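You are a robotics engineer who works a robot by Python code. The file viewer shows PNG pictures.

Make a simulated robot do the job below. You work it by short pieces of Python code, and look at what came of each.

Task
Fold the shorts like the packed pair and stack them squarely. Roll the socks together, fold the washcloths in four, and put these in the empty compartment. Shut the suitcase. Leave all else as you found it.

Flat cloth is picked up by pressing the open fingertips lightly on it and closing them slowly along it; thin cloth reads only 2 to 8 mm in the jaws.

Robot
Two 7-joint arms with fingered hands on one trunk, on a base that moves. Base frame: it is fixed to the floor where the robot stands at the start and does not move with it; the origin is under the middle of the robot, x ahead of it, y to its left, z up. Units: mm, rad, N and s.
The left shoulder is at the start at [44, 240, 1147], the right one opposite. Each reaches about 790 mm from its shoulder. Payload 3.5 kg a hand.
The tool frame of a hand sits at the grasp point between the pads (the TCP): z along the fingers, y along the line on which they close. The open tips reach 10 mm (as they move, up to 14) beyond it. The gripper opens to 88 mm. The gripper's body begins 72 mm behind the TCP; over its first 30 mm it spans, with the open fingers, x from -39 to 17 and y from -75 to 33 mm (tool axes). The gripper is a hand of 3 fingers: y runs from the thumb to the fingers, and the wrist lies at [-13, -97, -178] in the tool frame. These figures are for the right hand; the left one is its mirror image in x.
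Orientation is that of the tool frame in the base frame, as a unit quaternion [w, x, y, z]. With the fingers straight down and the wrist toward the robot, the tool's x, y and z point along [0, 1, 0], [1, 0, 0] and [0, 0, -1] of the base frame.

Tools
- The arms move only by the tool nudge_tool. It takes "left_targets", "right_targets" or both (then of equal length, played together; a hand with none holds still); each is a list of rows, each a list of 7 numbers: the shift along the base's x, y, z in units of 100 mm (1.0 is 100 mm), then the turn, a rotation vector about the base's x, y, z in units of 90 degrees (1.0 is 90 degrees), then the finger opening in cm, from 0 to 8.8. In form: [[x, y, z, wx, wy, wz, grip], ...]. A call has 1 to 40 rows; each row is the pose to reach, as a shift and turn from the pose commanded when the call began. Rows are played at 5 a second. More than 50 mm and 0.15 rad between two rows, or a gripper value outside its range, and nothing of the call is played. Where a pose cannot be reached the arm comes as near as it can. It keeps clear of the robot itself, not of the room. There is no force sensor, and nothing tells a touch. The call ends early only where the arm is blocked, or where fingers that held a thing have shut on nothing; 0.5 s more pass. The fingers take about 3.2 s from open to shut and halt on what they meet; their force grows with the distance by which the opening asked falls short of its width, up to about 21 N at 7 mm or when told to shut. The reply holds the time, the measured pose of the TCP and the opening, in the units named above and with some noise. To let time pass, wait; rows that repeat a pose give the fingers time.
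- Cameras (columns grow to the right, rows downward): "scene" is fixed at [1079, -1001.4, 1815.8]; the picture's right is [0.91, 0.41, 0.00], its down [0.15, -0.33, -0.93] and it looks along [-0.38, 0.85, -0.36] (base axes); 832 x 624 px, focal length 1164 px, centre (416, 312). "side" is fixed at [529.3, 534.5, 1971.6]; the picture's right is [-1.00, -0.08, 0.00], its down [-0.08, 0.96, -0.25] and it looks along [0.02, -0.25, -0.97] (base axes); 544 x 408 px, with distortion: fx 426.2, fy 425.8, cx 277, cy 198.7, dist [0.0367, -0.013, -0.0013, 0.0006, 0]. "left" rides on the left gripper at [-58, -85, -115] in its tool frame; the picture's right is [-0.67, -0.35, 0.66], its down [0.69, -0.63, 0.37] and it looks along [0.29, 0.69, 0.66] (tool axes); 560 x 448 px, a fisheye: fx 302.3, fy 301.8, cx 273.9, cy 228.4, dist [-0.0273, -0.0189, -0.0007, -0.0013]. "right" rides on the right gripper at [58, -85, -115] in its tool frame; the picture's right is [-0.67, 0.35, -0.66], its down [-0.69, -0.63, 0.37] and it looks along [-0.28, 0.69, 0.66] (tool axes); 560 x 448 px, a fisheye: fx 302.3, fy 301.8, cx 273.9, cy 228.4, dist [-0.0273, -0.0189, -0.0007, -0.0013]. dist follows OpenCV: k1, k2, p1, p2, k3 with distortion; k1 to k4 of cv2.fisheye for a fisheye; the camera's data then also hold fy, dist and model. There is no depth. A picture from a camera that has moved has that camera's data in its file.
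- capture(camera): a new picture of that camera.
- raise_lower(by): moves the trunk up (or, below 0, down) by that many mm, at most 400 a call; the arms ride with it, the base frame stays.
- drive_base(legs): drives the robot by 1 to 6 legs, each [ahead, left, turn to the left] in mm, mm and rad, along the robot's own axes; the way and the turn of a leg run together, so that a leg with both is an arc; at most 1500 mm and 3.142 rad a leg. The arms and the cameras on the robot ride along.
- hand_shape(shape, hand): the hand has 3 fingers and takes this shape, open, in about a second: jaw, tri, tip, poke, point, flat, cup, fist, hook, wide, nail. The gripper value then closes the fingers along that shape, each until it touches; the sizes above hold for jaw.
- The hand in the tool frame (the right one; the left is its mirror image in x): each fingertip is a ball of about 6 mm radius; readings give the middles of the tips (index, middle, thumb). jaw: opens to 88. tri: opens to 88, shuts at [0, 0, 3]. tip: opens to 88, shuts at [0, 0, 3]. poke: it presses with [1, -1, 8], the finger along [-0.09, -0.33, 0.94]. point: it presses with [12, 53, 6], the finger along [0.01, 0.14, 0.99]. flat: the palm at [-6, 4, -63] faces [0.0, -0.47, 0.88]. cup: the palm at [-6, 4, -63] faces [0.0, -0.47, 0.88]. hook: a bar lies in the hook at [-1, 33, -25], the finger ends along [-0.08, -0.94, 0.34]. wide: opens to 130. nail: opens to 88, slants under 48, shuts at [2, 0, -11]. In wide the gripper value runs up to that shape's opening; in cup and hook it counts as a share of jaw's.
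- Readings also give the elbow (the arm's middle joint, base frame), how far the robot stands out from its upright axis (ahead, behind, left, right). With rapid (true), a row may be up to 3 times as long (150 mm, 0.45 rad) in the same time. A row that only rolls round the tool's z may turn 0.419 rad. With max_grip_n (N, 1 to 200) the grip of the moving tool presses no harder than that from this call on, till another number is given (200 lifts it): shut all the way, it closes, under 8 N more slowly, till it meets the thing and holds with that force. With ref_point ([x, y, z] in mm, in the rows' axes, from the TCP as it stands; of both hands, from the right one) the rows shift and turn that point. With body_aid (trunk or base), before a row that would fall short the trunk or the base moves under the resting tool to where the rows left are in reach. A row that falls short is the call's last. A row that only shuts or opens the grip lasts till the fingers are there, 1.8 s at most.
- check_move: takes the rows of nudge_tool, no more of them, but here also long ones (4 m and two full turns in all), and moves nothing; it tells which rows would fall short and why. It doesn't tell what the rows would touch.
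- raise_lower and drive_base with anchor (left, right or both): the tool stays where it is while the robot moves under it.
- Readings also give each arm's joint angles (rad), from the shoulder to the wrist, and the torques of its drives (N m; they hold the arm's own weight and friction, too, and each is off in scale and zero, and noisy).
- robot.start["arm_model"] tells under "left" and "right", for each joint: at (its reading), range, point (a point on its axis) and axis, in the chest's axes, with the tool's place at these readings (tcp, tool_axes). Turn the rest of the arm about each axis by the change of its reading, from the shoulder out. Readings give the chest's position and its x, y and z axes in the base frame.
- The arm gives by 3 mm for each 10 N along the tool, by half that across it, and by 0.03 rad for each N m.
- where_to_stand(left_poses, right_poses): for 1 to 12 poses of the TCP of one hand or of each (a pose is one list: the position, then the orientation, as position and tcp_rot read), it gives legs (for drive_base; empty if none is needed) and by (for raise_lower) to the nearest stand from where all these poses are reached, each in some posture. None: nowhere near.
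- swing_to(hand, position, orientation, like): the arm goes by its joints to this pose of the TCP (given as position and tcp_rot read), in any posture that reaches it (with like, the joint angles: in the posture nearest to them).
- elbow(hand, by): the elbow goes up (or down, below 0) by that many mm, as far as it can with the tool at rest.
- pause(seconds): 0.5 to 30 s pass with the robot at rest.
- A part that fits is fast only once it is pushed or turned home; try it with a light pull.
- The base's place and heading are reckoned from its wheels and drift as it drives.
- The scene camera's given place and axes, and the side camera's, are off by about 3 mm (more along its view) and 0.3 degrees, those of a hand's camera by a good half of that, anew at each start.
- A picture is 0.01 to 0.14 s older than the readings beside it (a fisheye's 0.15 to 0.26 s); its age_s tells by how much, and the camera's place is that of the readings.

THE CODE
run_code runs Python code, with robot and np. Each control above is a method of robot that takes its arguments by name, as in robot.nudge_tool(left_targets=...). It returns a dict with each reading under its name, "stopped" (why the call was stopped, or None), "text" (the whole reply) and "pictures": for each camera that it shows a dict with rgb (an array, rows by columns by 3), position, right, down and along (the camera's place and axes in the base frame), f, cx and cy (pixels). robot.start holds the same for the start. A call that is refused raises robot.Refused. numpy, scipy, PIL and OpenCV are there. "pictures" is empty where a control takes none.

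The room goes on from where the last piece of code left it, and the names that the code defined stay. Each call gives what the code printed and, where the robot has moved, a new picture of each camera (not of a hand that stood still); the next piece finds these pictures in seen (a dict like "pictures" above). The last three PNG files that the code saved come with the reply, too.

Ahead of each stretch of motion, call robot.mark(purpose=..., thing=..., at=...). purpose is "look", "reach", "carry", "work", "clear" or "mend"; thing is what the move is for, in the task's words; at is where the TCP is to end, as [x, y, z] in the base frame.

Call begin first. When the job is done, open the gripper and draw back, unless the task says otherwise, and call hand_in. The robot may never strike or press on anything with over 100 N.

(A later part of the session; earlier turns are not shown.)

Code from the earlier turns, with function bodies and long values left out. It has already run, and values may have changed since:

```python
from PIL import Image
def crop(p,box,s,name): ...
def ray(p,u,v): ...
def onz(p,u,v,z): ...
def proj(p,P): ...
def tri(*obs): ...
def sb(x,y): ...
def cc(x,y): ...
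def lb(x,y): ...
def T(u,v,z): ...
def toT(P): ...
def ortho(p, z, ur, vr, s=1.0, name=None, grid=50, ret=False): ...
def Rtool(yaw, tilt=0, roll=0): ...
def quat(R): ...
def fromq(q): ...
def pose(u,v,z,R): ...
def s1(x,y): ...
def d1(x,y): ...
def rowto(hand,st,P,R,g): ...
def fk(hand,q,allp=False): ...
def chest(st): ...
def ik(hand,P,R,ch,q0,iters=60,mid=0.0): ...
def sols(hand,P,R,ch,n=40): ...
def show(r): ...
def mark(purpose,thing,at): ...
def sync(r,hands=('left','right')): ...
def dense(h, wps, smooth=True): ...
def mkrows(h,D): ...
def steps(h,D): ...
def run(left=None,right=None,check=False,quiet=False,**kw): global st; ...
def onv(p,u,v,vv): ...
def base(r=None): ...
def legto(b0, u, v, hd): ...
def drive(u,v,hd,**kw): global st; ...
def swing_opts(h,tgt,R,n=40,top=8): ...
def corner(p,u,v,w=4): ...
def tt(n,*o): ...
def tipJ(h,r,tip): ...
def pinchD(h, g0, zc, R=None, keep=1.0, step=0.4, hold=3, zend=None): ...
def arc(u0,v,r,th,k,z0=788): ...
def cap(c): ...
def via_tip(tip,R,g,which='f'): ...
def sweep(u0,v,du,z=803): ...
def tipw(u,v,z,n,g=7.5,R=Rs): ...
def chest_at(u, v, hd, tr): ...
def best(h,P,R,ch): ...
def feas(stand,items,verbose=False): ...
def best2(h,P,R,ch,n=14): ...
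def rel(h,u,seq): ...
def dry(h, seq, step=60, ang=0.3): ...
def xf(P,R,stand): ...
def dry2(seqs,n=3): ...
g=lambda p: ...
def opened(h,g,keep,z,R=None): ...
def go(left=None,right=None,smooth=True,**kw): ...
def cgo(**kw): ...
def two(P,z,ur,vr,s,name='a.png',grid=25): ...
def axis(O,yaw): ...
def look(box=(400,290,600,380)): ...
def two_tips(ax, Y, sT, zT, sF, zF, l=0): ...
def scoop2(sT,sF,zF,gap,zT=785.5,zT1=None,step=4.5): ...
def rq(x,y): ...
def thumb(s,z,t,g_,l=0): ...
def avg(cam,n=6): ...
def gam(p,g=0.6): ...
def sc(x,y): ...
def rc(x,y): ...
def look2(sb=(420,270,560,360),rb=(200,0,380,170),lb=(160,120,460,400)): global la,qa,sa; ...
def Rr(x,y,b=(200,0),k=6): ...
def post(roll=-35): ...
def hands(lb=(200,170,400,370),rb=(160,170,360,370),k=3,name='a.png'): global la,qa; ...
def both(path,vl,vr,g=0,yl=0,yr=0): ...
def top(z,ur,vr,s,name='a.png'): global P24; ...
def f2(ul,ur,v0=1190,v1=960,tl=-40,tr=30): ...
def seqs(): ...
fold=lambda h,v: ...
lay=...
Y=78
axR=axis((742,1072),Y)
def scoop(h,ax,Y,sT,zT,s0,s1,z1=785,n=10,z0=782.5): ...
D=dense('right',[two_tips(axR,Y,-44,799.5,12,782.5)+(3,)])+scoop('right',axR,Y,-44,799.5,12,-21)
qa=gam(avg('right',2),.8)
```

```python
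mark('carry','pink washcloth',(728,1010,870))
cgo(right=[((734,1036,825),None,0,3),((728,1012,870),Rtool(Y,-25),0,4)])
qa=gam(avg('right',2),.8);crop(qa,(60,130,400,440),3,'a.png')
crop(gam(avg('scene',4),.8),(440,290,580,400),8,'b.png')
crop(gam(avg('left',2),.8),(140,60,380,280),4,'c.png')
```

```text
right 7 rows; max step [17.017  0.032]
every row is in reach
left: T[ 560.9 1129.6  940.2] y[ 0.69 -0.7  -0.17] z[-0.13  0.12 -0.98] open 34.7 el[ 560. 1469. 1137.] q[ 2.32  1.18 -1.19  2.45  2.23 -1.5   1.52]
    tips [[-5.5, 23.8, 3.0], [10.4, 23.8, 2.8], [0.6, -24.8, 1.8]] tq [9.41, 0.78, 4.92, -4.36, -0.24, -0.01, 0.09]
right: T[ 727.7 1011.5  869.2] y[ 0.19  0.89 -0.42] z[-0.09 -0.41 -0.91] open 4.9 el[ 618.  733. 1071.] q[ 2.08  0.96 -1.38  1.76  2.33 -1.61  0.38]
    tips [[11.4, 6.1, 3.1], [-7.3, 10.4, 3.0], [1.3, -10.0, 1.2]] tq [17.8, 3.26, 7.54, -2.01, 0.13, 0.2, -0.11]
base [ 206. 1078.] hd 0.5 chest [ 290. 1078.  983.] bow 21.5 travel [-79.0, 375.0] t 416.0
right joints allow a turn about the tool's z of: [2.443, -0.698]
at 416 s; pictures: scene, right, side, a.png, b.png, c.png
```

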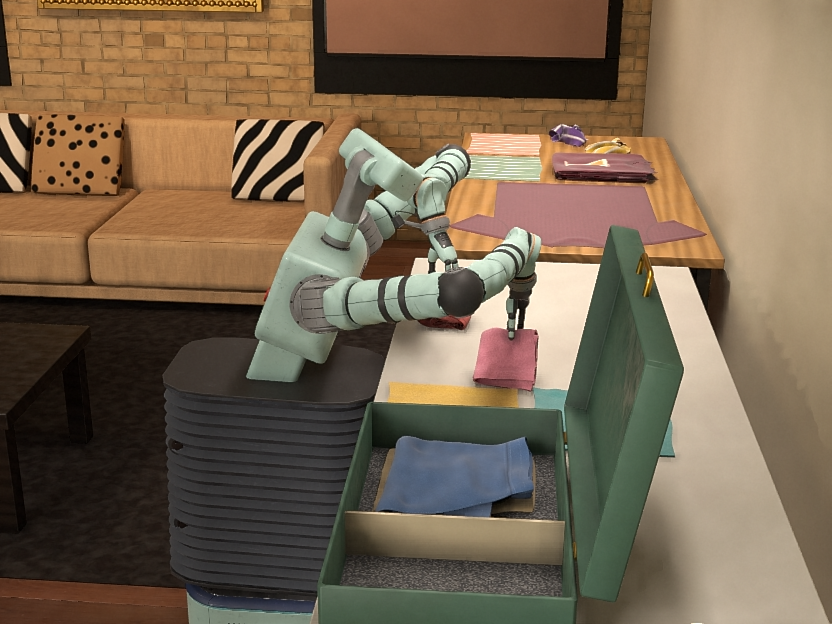

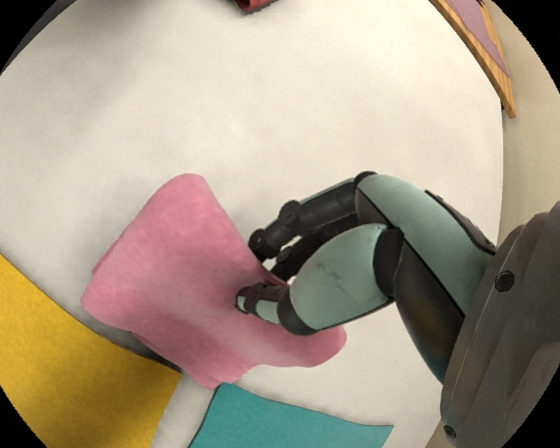

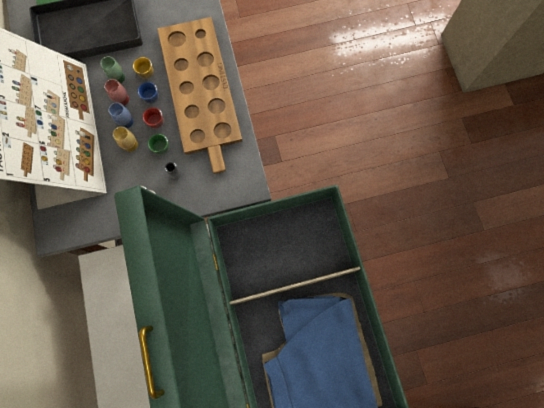

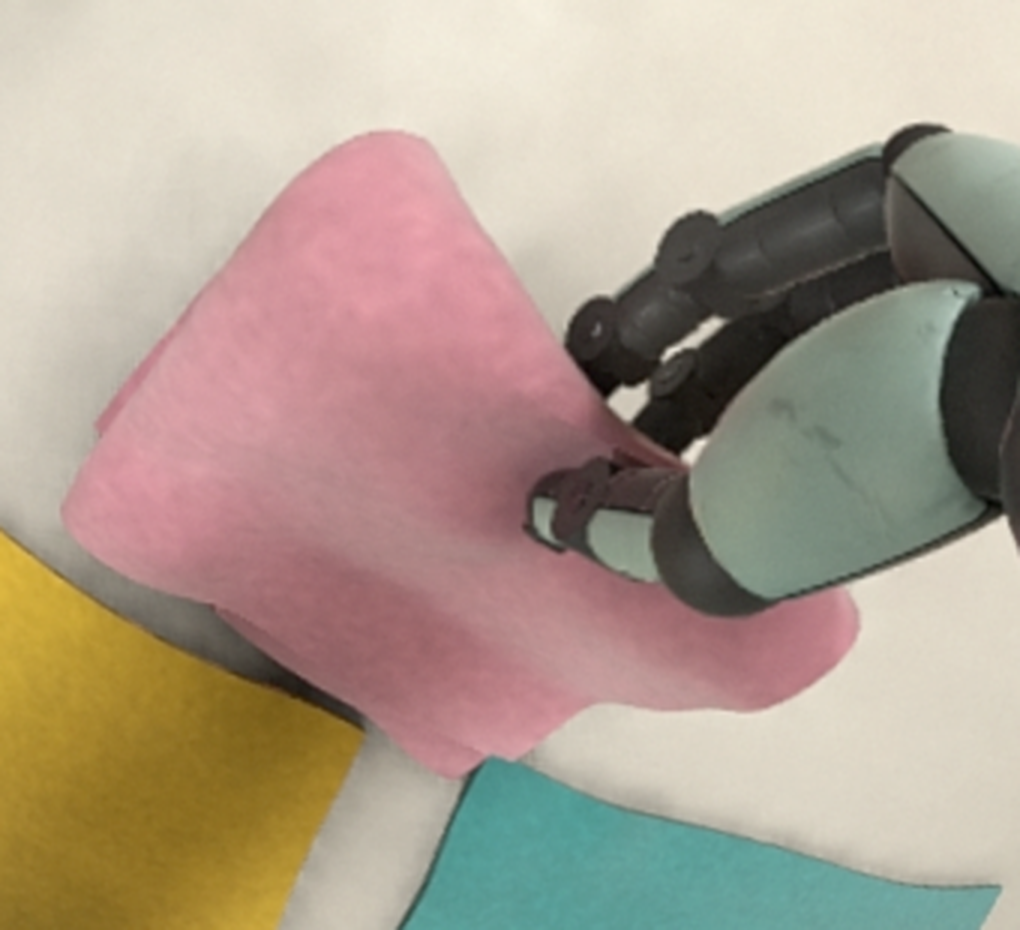

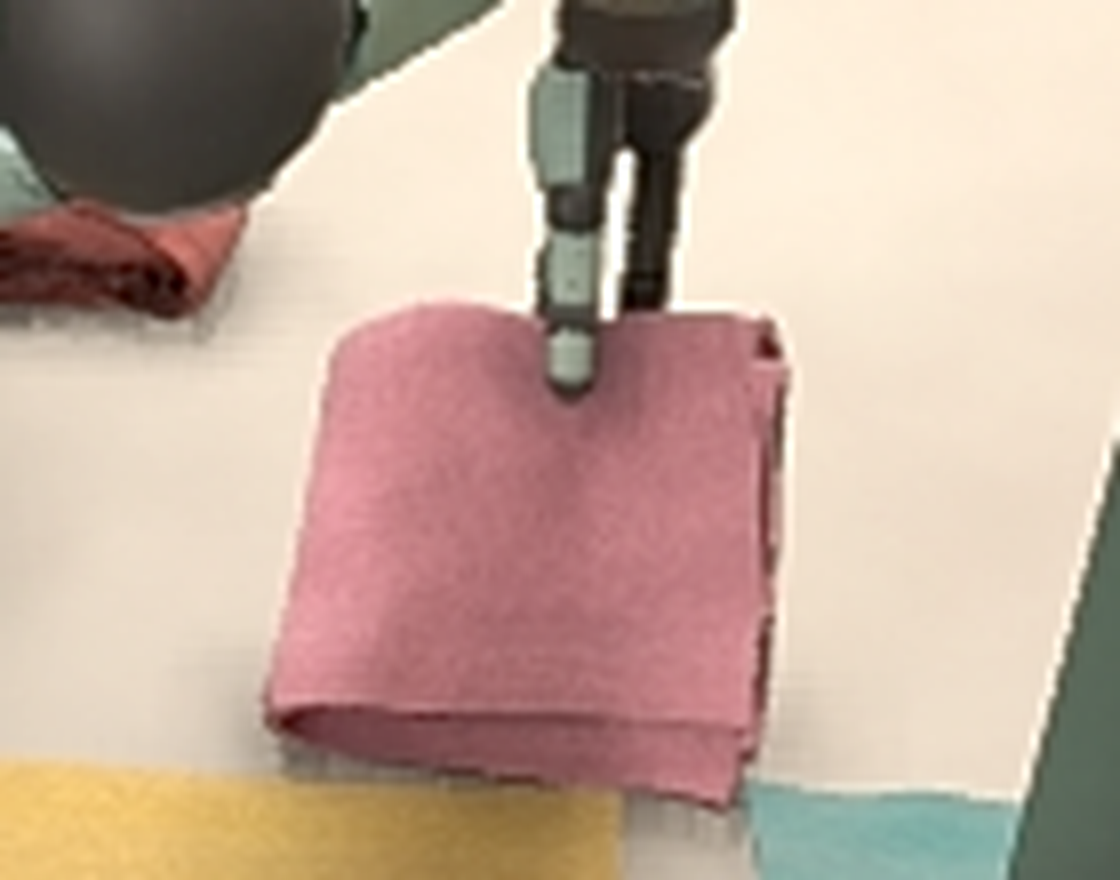

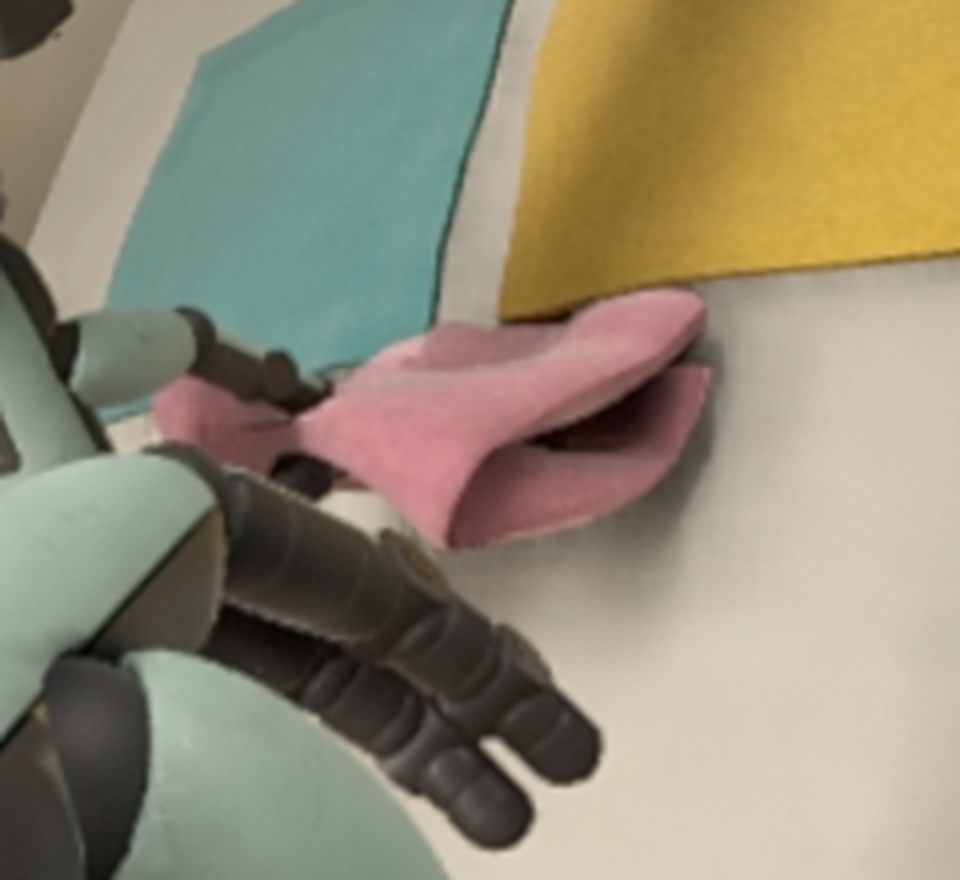

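```python
mark('carry','pink washcloth',(600,140,803))
ok=cgo(right=[((715,985,925),Rtool(70,-25),0,4),((650,860,950),Rtool(10,-30),0,10)],left=[((570,1170,935),Rtool(-25,-15),4.0,14)])
if ok:
    st=robot.raise_lower(by=130);show(st);sync(st)
crop(gam(avg('scene',2),.8),(380,200,620,420),4,'b.png')
```

```text
left 14 rows; max step [2.967 0.026]
right 14 rows; max step [20.996  0.105]
every row is in reach
left: T[ 570.6 1169.3  935. ] y[ 0.88 -0.41 -0.26] z[-0.23  0.11 -0.97] open 38.5 el[ 536. 1488. 1148.] q[ 2.41  1.27 -1.32  2.46  2.33 -1.61  1.79]
    tips [[-5.0, 25.8, 2.3], [10.0, 24.5, 3.2], [0.0, -25.5, 2.2]] tq [8.93, 0.18, 4.55, -4.26, -0.26, -0.03, 0.11]
right: T[649.7 859.7 948.9] y[ 0.85  0.15 -0.5 ] z[-0.49 -0.09 -0.87] open 4.3 el[ 487.  615. 1129.] q[ 2.45  1.54 -1.63  2.1   2.58 -1.86  1.46]
    tips [[10.8, 4.4, 1.9], [-9.1, 11.3, 4.2], [-4.0, -9.4, 1.6]] tq [12.4, -2.02, 6.32, -2.78, 0.02, 0.09, -0.03]
base [ 206. 1078.] hd 0.5 chest [ 290. 1078.  983.] bow 21.4 travel [-79.0, 375.0] t 419.8
left joints allow a turn about the tool's z of: [1.396, -0.873]
right joints allow a turn about the tool's z of: [1.222, -0.698]
left: T[ 571.7 1168.7 1063.2] y[ 0.87 -0.41 -0.27] z[-0.24  0.11 -0.96] open 38.5 el[ 488. 1484. 1292.] q[ 2.1   1.19 -1.44  2.31  2.14 -1.49  1.6 ]
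    tips [[-5.0, 25.8, 2.3], [10.0, 24.5, 3.2], [0.0, -25.5, 2.2]] tq [10.41, 1.65, 5.87, -3.17, -0.18, -0.03, 0.16]
right: T[ 650.7  859.9 1077.8] y[ 0.85  0.15 -0.5 ] z[-0.49 -0.09 -0.87] open 4.1 el[ 466.  631. 1265.] q[ 1.98  1.36 -1.47  1.9   2.46 -1.82  1.35]
    tips [[10.8, 4.4, 1.9], [-9.1, 11.3, 4.2], [-4.0, -9.4, 1.6]] tq [15.74, 2.0, 7.28, -2.03, 0.1, 0.01, -0.01]
base [ 206. 1078.] hd 0.5 chest [ 229. 1077. 1132.] bow 9.4 travel [-209.0, 245.0] t 422.2
at 423 s; pictures: scene, right, left, side, b.png
```

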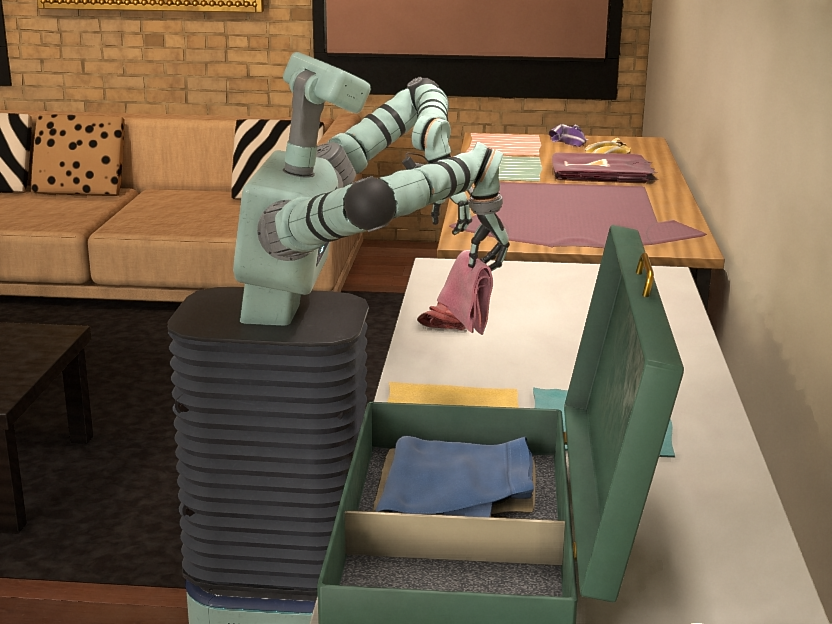

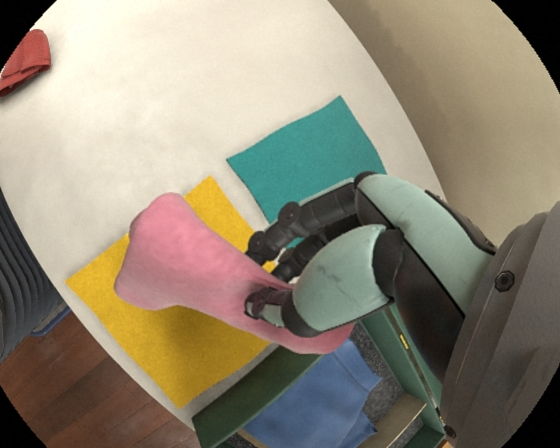

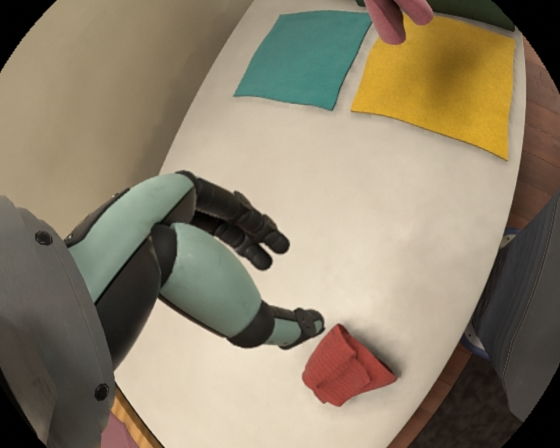

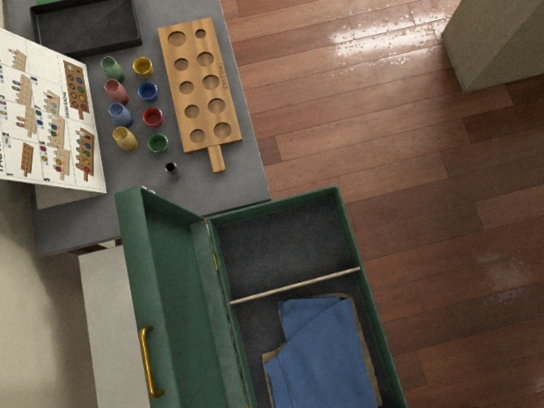

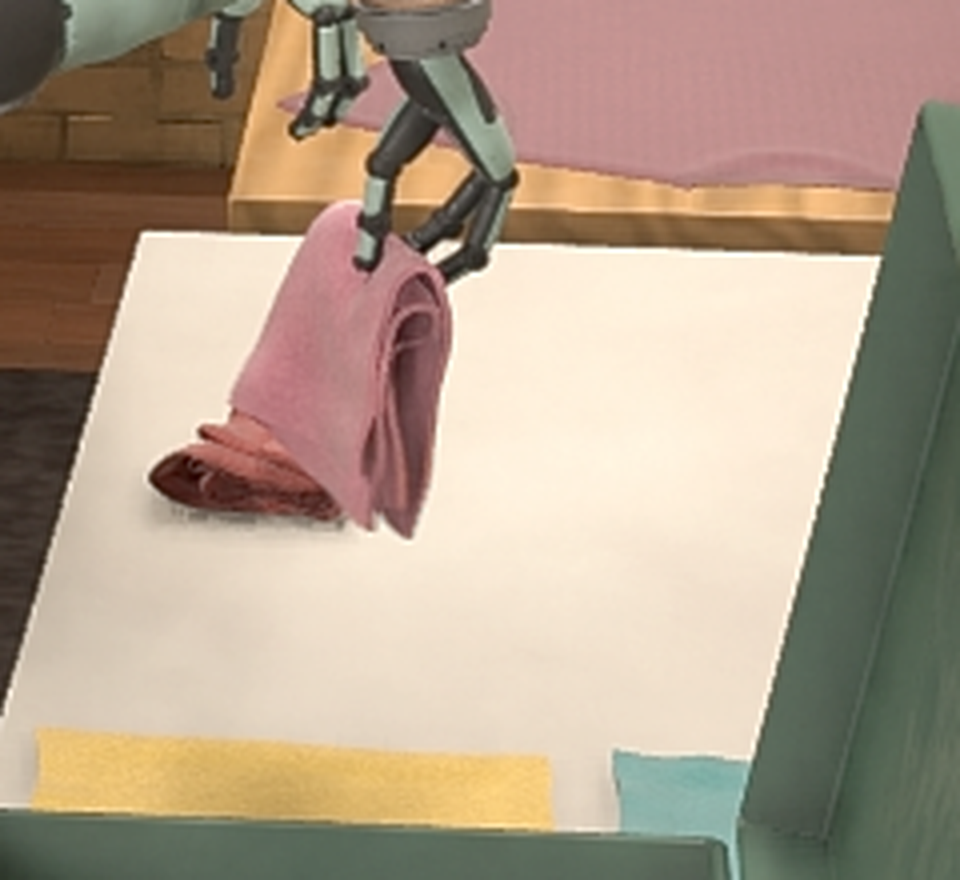

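```python
drive(150,715,0)
ok=cgo(right=[((530,150,1045),Rtool(6,-35),0,12)],left=[((520,880,1040),Rtool(-5,-8),4.4,12)])
da=avg('side',3);sa=avg('scene',3);qa=gam(avg('right',2),.8)
crop(gam(sa,.8),(280,330,640,624),3,'b.png')
a=ortho(qa,878,(400,900),(0,330),1.6,None,grid=50);b=ortho(gam(da,.7),878,(400,900),(0,330),1.6,None,grid=50)
Image.fromarray(np.hstack([a,b])).save('a.png')
```

```text
leg [ -57.657 -362.587   -0.009]
left: T[ 513.3  798.8 1065.1] y[ 0.87 -0.42 -0.26] z[-0.23  0.12 -0.97] open 38.5 el[ 436. 1115. 1292.] q[ 2.11  1.19 -1.43  2.31  2.14 -1.49  1.59]
    tips [[-5.0, 25.8, 2.3], [10.0, 24.5, 3.2], [0.0, -25.5, 2.2]] tq [9.59, 1.57, 5.43, -4.06, -0.25, -0.03, 0.06]
right: T[ 588.4  488.4 1079.3] y[ 0.86  0.14 -0.5 ] z[-0.49 -0.08 -0.87] open 4.1 el[ 401.  263. 1265.] q[ 1.98  1.36 -1.47  1.9   2.46 -1.82  1.35]
    tips [[10.8, 4.4, 1.9], [-9.1, 11.3, 4.2], [-4.0, -9.4, 1.6]] tq [14.62, 0.8, 7.02, -2.47, 0.04, 0.09, -0.04]
base [152. 710.] hd -0.4 chest [ 169.  712. 1132.] bow 9.3 travel [-209.0, 245.0] t 426.1
left 12 rows; max step [7.103 0.032]
right 12 rows; max step [28.763  0.009]
every row is in reach
left: T[ 520.   879.9 1039.9] y[ 0.99 -0.09 -0.14] z[-0.14  0.01 -0.99] open 43.0 el[ 379. 1176. 1274.] q[ 2.06  1.47 -1.52  2.52  1.92 -1.53  1.91]
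    tips [[-5.0, 28.2, 2.7], [9.0, 27.3, 3.2], [0.3, -28.1, 1.9]] tq [9.07, -0.34, 5.31, -3.36, -0.24, -0.11, 0.12]
right: T[ 529.7  149.9 1044.7] y[ 0.81  0.09 -0.58] z[-0.57 -0.06 -0.82] open 2.3 el[ 269.  193. 1231.] q[ 1.64  1.86 -1.48  1.44  2.48 -1.91  0.43]
    tips [[9.7, 3.1, 1.9], [-10.0, 10.8, 4.4], [-5.3, -8.3, 2.0]] tq [8.88, 3.6, 7.18, -1.68, 0.04, 0.11, 0.01]
base [152. 710.] hd -0.4 chest [ 169.  712. 1131.] bow 9.3 travel [-209.0, 245.0] t 429.6
left joints allow a turn about the tool's z of: [1.745, -1.571]
right joints allow a turn about the tool's z of: [2.094, -0.349]
at 431 s; pictures: scene, right, left, side, b.png, a.png
```

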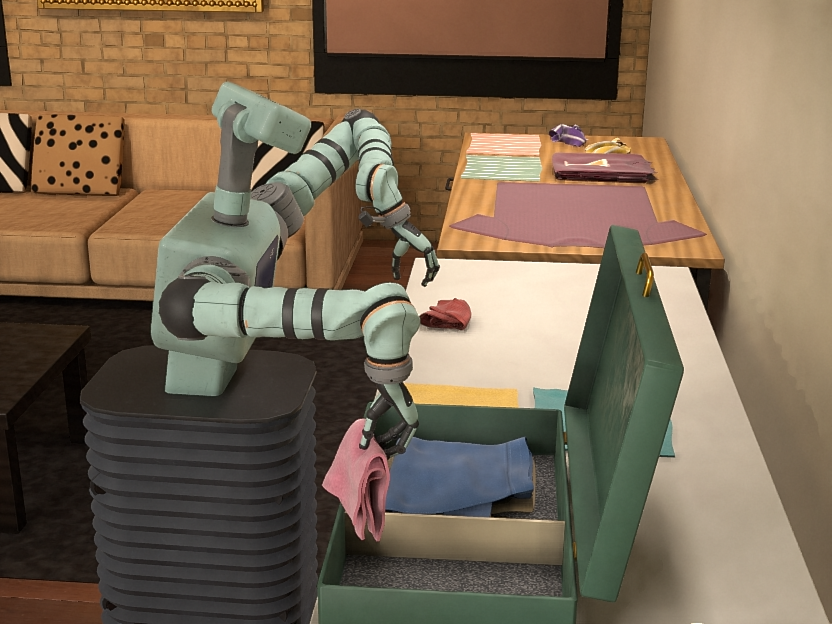

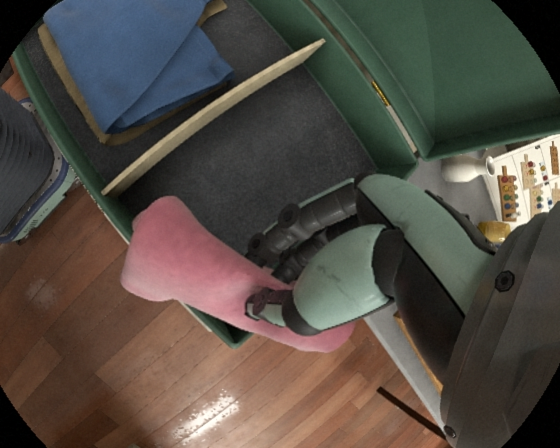

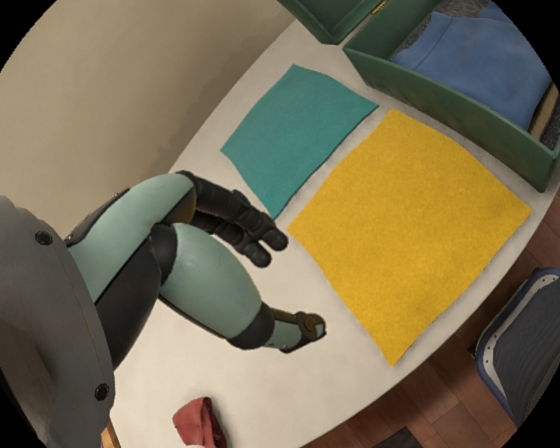

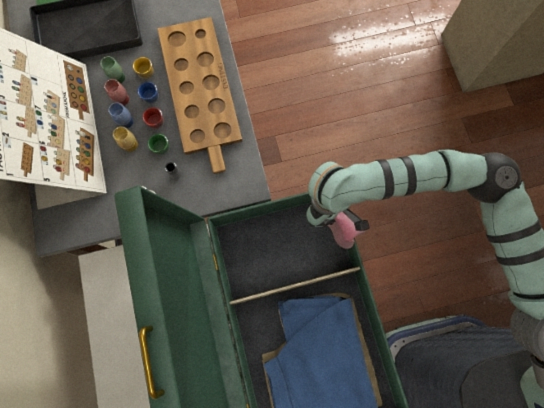

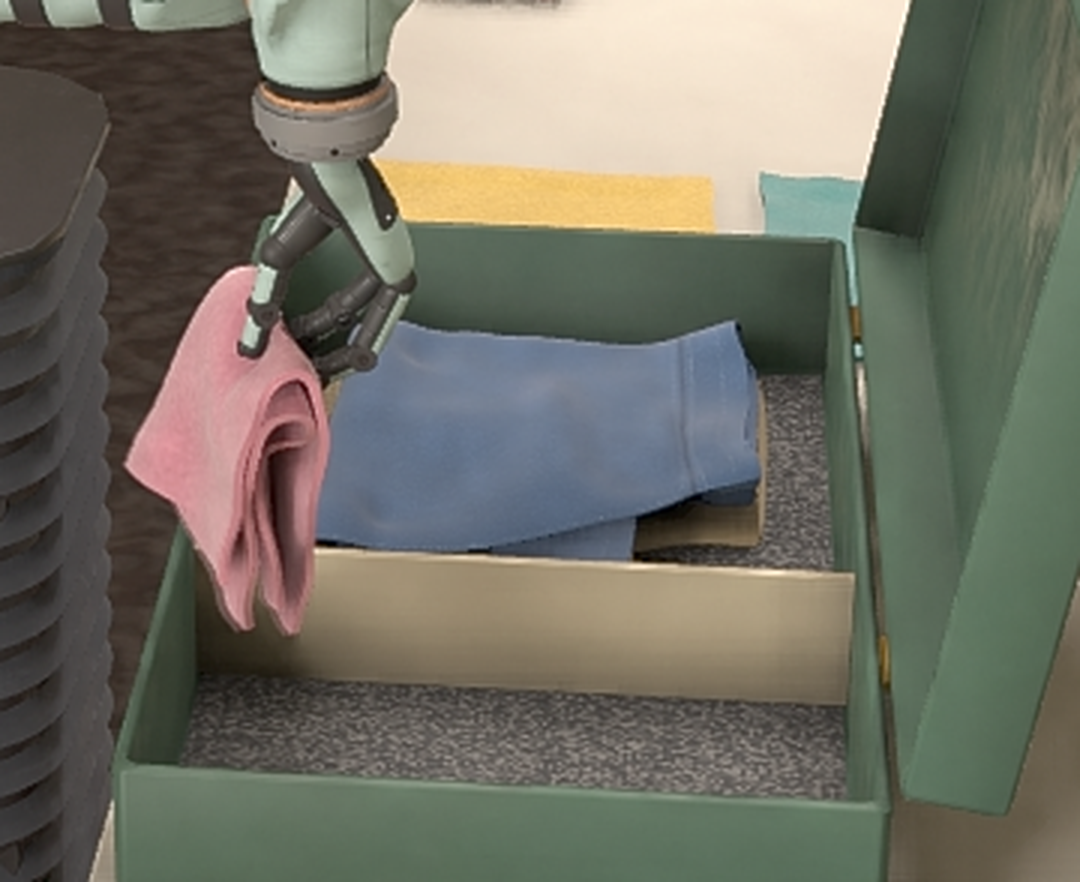

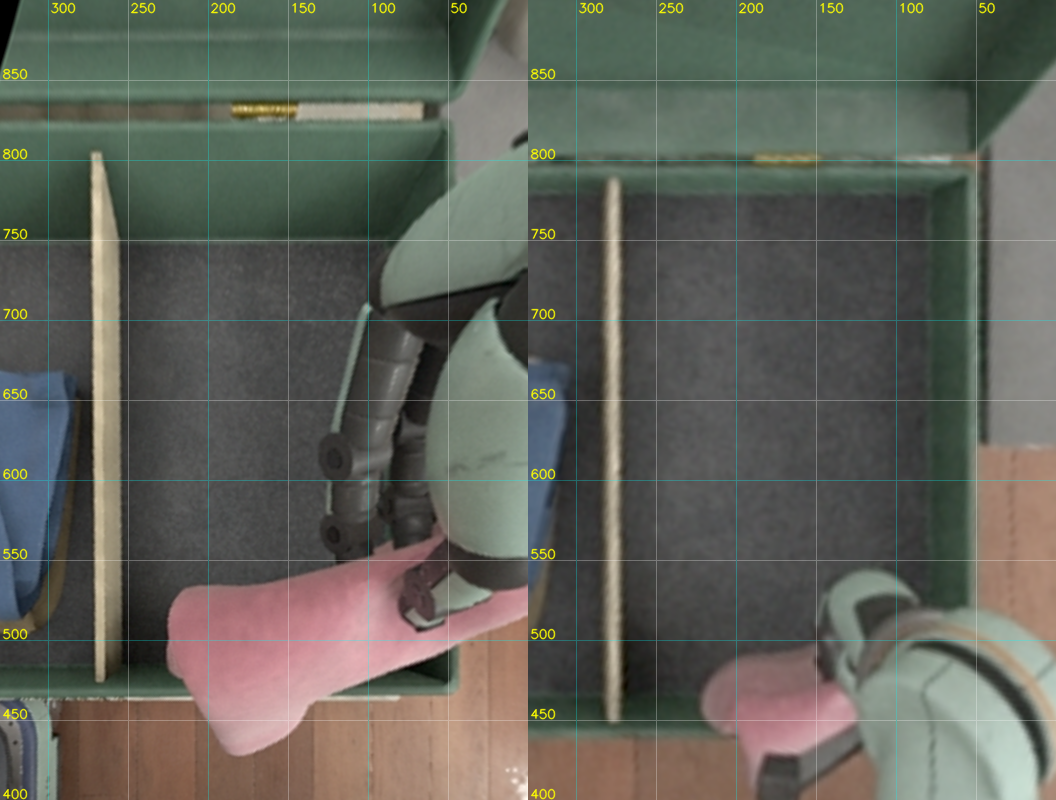

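```python
mark('carry','pink washcloth',(650,130,803))
ok=cgo(right=[((565,152,1025),Rtool(-6,-36),0,3),((563,146,975),Rtool(-8,-38),0,3),((558,134,930),Rtool(-8,-40),0,3)])
sa=avg('scene',2);qa=gam(avg('right',1),.8)
crop(gam(sa,.8),(280,370,600,624),3.4,'b.png')
```

```text
right 9 rows; max step [19.249  0.07 ]
every row is in reach
left: T[ 519.8  880.8 1039.8] y[ 0.99 -0.09 -0.14] z[-0.14  0.01 -0.99] open 43.0 el[ 378. 1177. 1274.] q[ 2.06  1.47 -1.52  2.52  1.92 -1.53  1.91]
    tips [[-5.0, 28.2, 2.7], [9.0, 27.3, 3.2], [0.3, -28.1, 1.9]] tq [8.27, -0.07, 4.96, -3.19, -0.32, -0.03, 0.1]
right: T[558.  134.9 929.7] y[ 0.76 -0.1  -0.64] z[-0.64  0.09 -0.77] open 2.0 el[ 326.  198. 1198.] q[ 1.46  1.66 -1.63  1.22  2.41 -1.61  0.42]
    tips [[9.7, 3.1, 1.9], [-8.8, 11.2, 4.6], [-6.1, -9.2, 2.2]] tq [11.31, 6.0, 6.2, -2.43, -0.02, 0.01, -0.08]
base [152. 710.] hd -0.4 chest [ 169.  712. 1132.] bow 9.3 travel [-209.0, 245.0] t 433.5
right joints allow a turn about the tool's z of: [2.094, -0.524]
at 434 s; pictures: scene, right, side, b.png
```

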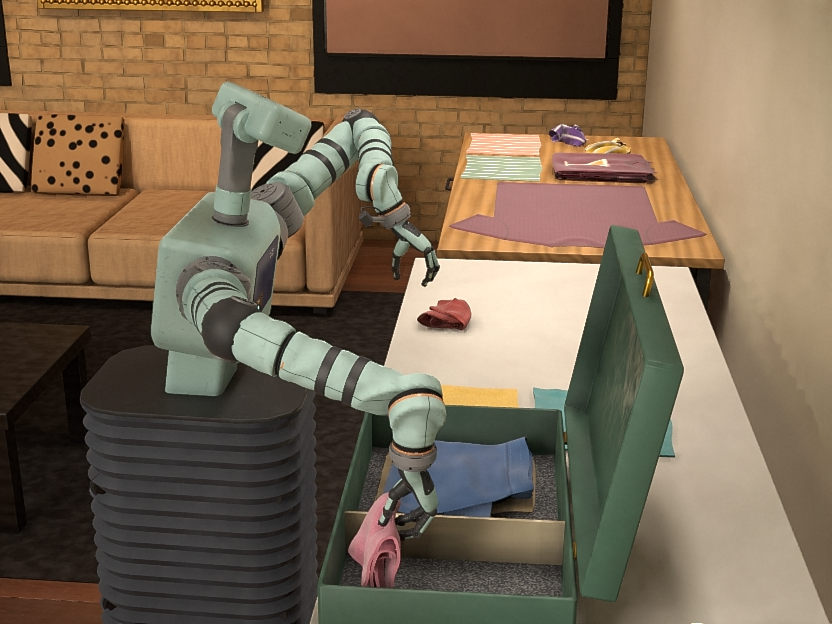

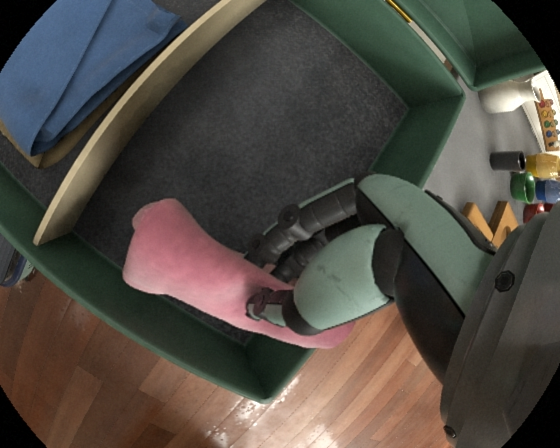

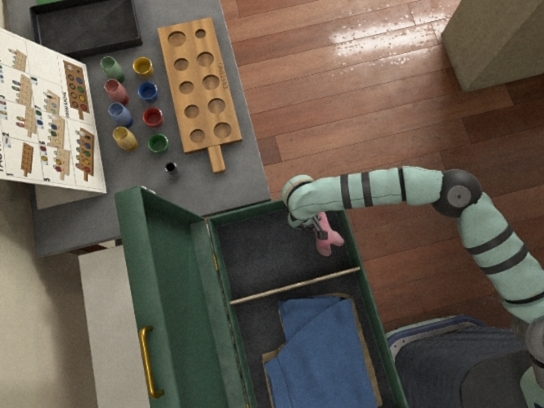

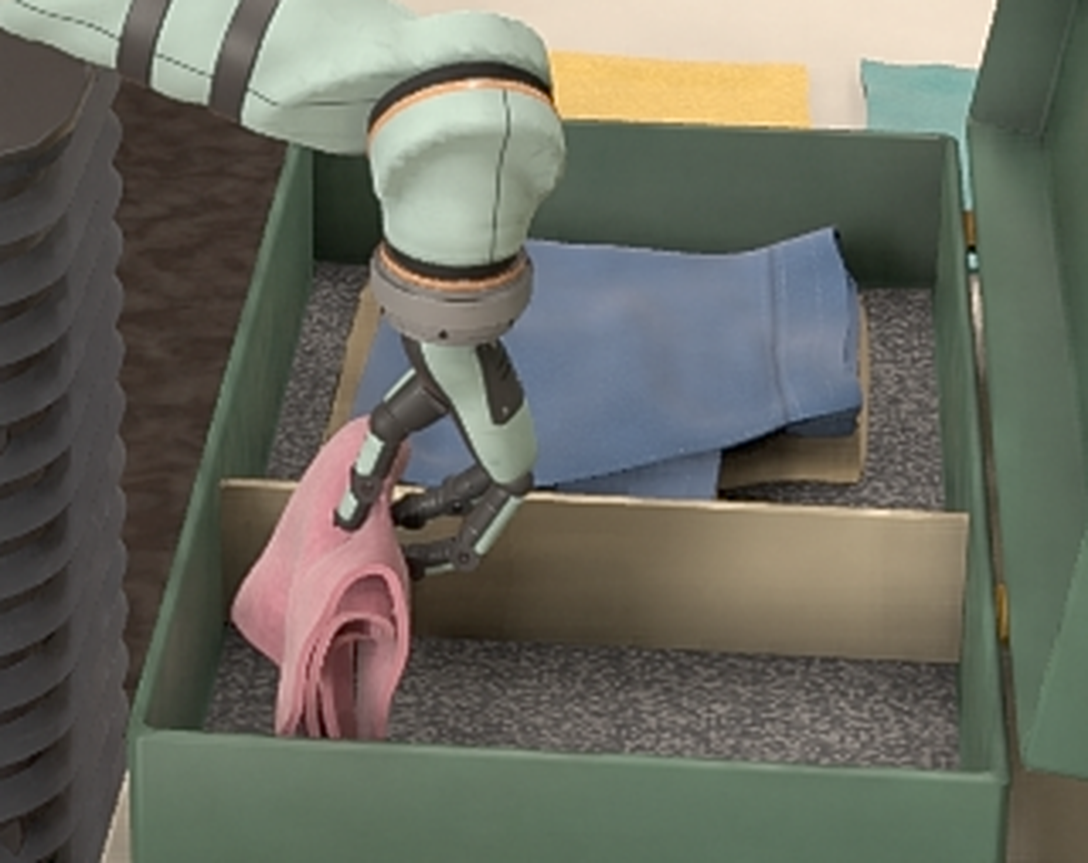

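```python
ok=cgo(right=[((576,132,912),Rtool(-6,-38),0,2),((612,131,888),Rtool(-4,-36),0,2),((645,130,852),Rtool(-3,-34),0,3),((662,130,806),Rtool(-2,-32),0,4)])
sa=avg('scene',2);qa=gam(avg('right',1),.8)
crop(gam(sa,.8),(280,370,600,624),3.4,'b.png')
```

```text
right 11 rows; max step [22.266  0.025]
every row is in reach
left: T[ 519.4  881.4 1039.9] y[ 0.99 -0.09 -0.14] z[-0.14  0.01 -0.99] open 43.0 el[ 378. 1177. 1274.] q[ 2.06  1.47 -1.52  2.52  1.92 -1.53  1.91]
    tips [[-5.0, 28.2, 2.7], [9.0, 27.3, 3.2], [0.3, -28.1, 1.9]] tq [7.78, -0.12, 5.07, -3.64, -0.4, 0.01, 0.06]
right: T[663.  130.4 806.2] y[ 0.85 -0.03 -0.53] z[-0.53  0.02 -0.85] open 1.4 el[ 440.  270. 1085.] q[ 1.23  1.08 -1.49  0.4   2.41 -1.41 -0.06]
    tips [[4.9, 4.8, 3.2], [-10.2, 11.5, 4.5], [-6.5, -9.0, 1.9]] tq [15.33, 8.28, 2.7, -2.24, 0.12, 0.0, -0.06]
base [152. 710.] hd -0.4 chest [ 169.  713. 1132.] bow 9.3 travel [-209.0, 245.0] t 436.6
right joints allow a turn about the tool's z of: [1.396, 0.0]
at 437 s; pictures: scene, right, side, b.png
```

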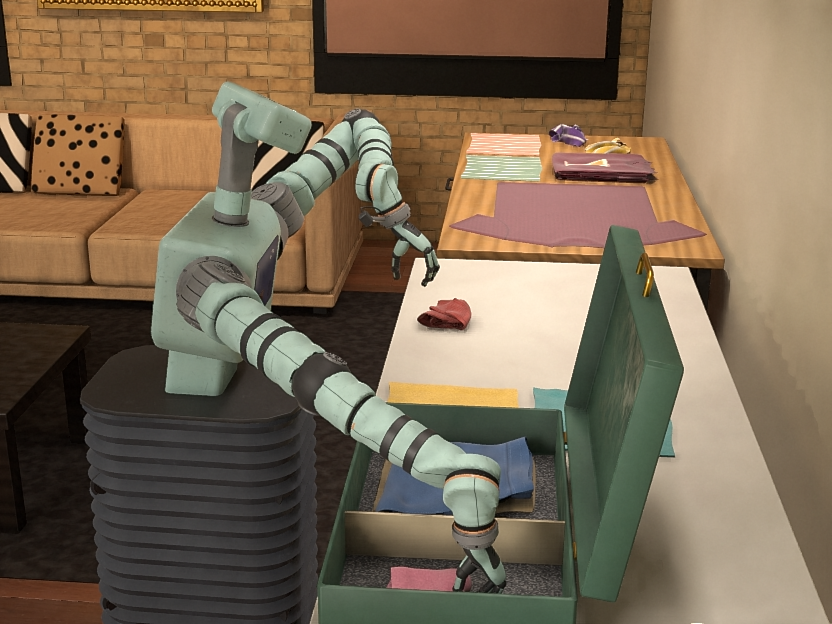

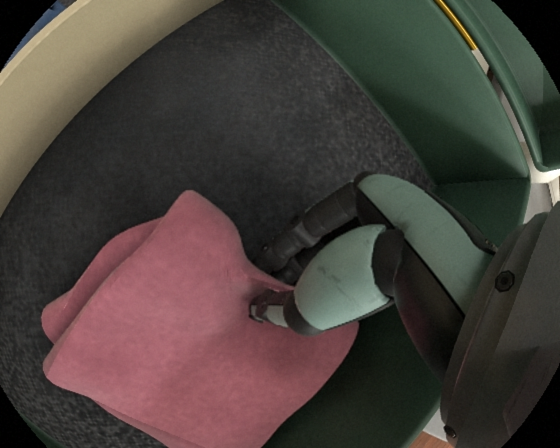

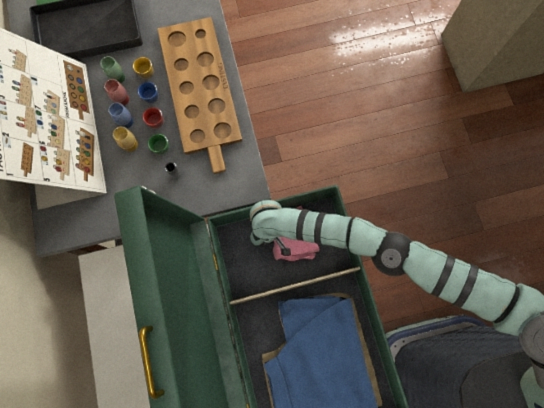

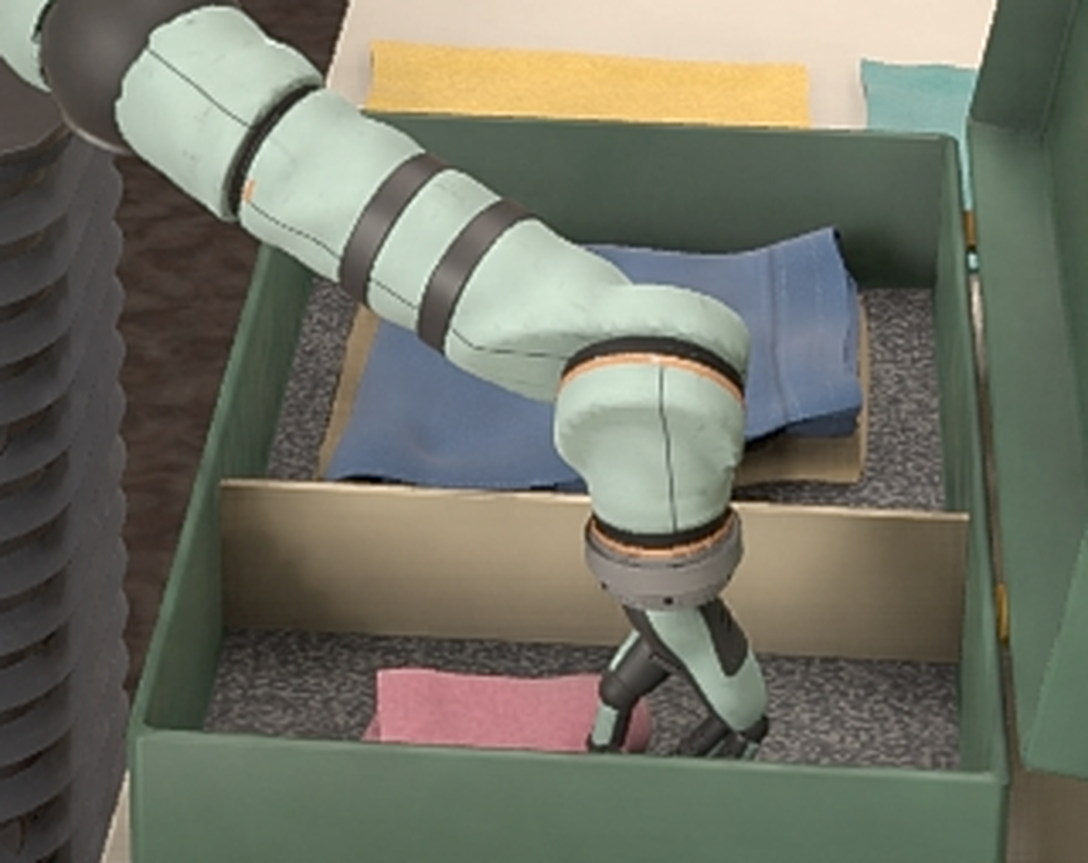

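```python
mark('clear','pink washcloth',(620,150,935))
ok=cgo(right=[((664,130,808),Rtool(-2,-28),1.6,3),((675,130,814),Rtool(-2,-18),3.4,4),((672,134,855),Rtool(0,-12),3.8,3),((620,150,935),Rtool(0,-10),4.2,4)])
qa=gam(avg('right',2),.7);da=gam(avg('side',3),.7)
a=ortho(qa,800,(450,830),(30,300),2.4,None,grid=50);b=ortho(da,800,(450,830),(30,300),2.4,None,grid=50)
Image.fromarray(np.hstack([a,b])).save('a.png')
```

```text
right 14 rows; max step [32.348  0.044]
every row is in reach
left: T[ 519.9  880.9 1039.8] y[ 0.99 -0.09 -0.14] z[-0.14  0.01 -0.99] open 43.0 el[ 378. 1177. 1274.] q[ 2.06  1.47 -1.52  2.52  1.92 -1.53  1.91]
    tips [[-5.0, 28.2, 2.7], [9.0, 27.3, 3.2], [0.3, -28.1, 1.9]] tq [7.87, 0.14, 5.0, -3.31, -0.31, -0.05, 0.08]
right: T[620.1 149.9 935.4] y[ 0.98 -0.   -0.17] z[-0.17  0.   -0.98] open 40.9 el[ 281.  187. 1207.] q[ 1.29  1.81 -1.45  1.49  2.18 -0.93  0.14]
    tips [[4.3, 27.6, 1.9], [-9.3, 26.6, 3.5], [-0.3, -27.1, 1.0]] tq [10.4, 7.58, 7.02, -2.22, 0.11, 0.19, -0.06]
base [152. 710.] hd -0.4 chest [ 169.  712. 1131.] bow 9.3 travel [-209.0, 245.0] t 440.3
right joints allow a turn about the tool's z of: [2.443, -1.222]
at 440 s; pictures: scene, right, side, a.png
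```

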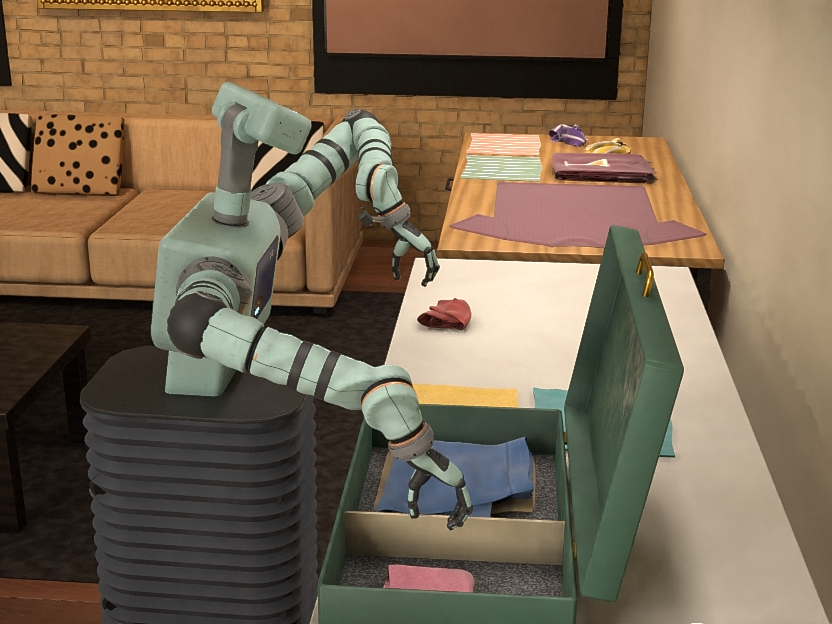

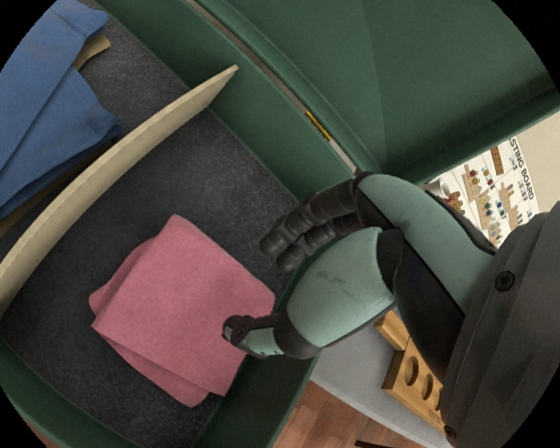

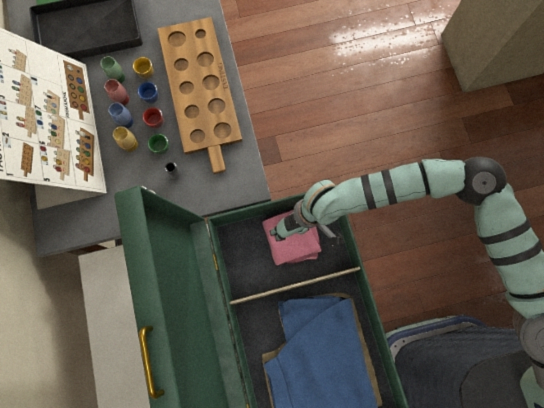

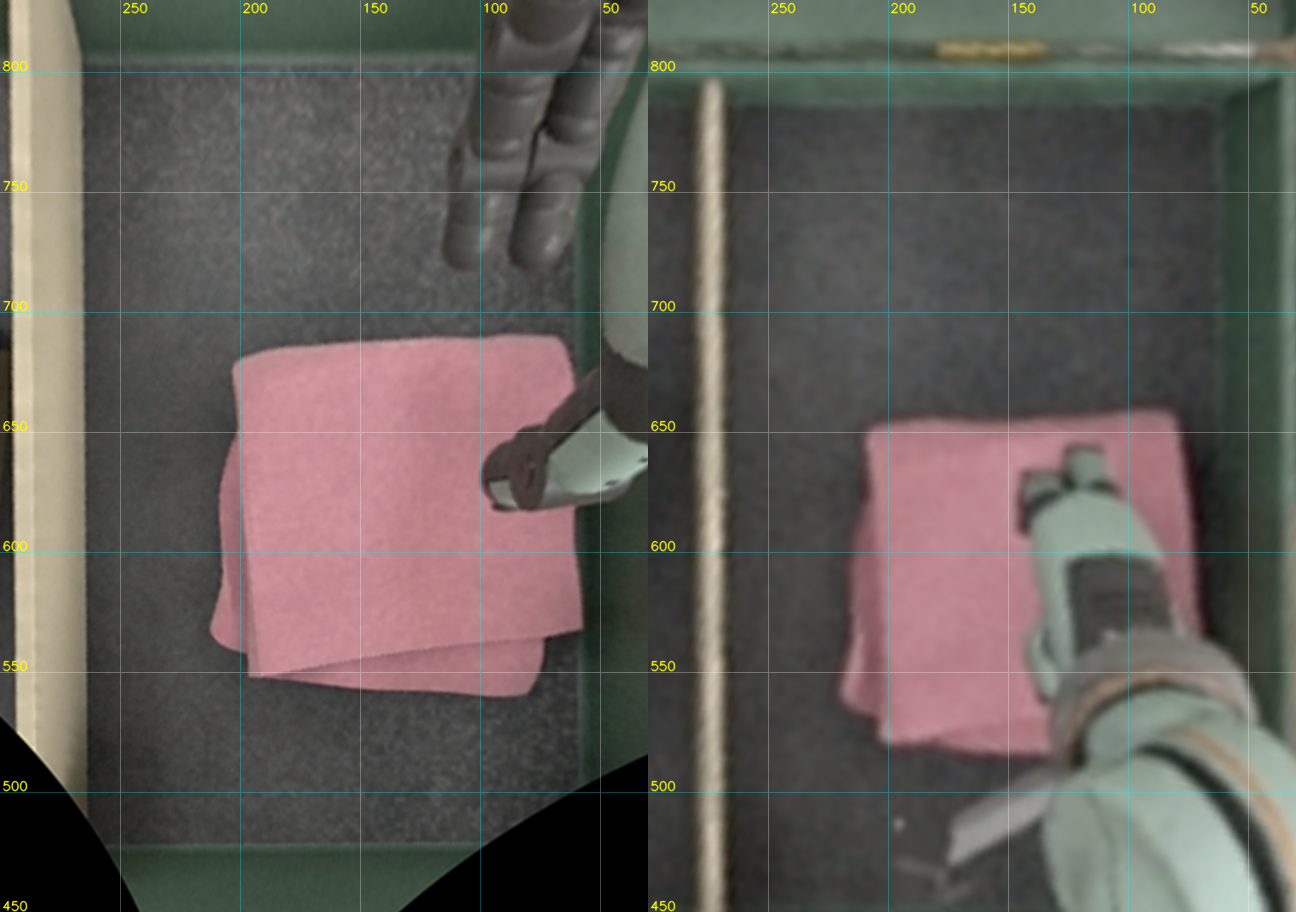

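```python
la=gam(avg('left',3),.8)
ortho(la,781,(430,1100),(600,1000),1.7,'a.png',grid=50)
```

```text
at 440 s; pictures: a.png
```

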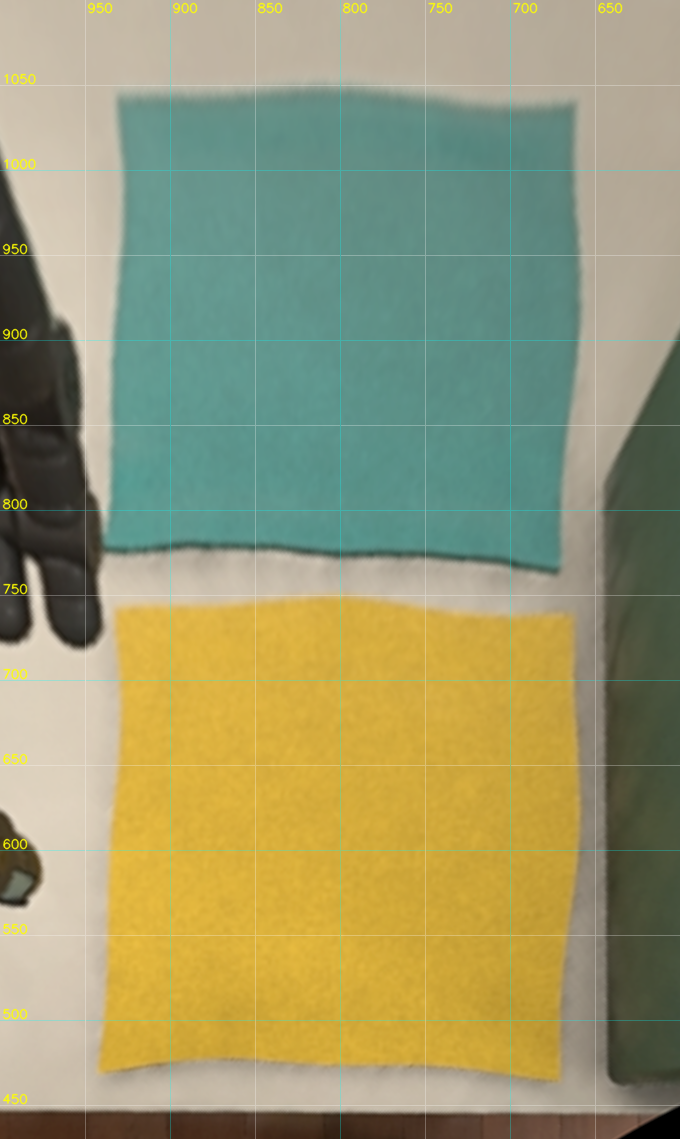

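```python
mark('reach','yellow washcloth',(480,692,830))
ok=cgo(right=[((500,595,935),Rtool(0,-2,-4),2.8,14)],left=[((500,825,935),Rtool(0,-2),2.8,14)])
if ok:
    drive(146,807,0)
    top(781,(430,780),(620,980),1.8)
```

```text
left 14 rows; max step [8.586 0.01 ]
right 14 rows; max step [32.921  0.011]
left hand would fall short: row 4, 5, 6, 7, 8, 9, 10, 11, 12, 13, 14 (row 4: joint 4, 6 at its end (1 is at the shoulder); short by 10.0 mm and 0.017 rad; the last pose is in reach with the trunk moved by 50.0 mm; with body_aid the robot looks for a place from which the rows are in reach)
right hand would fall short: row 11, 12, 13, 14 (row 11: joint 4, 6 at its end (1 is at the shoulder); short by 32.0 mm and 0.017 rad; the last pose is in reach with the trunk moved by 50.0 mm; with body_aid the robot looks for a place from which the rows are in reach)
at 440 s; pictures: scene, side
```

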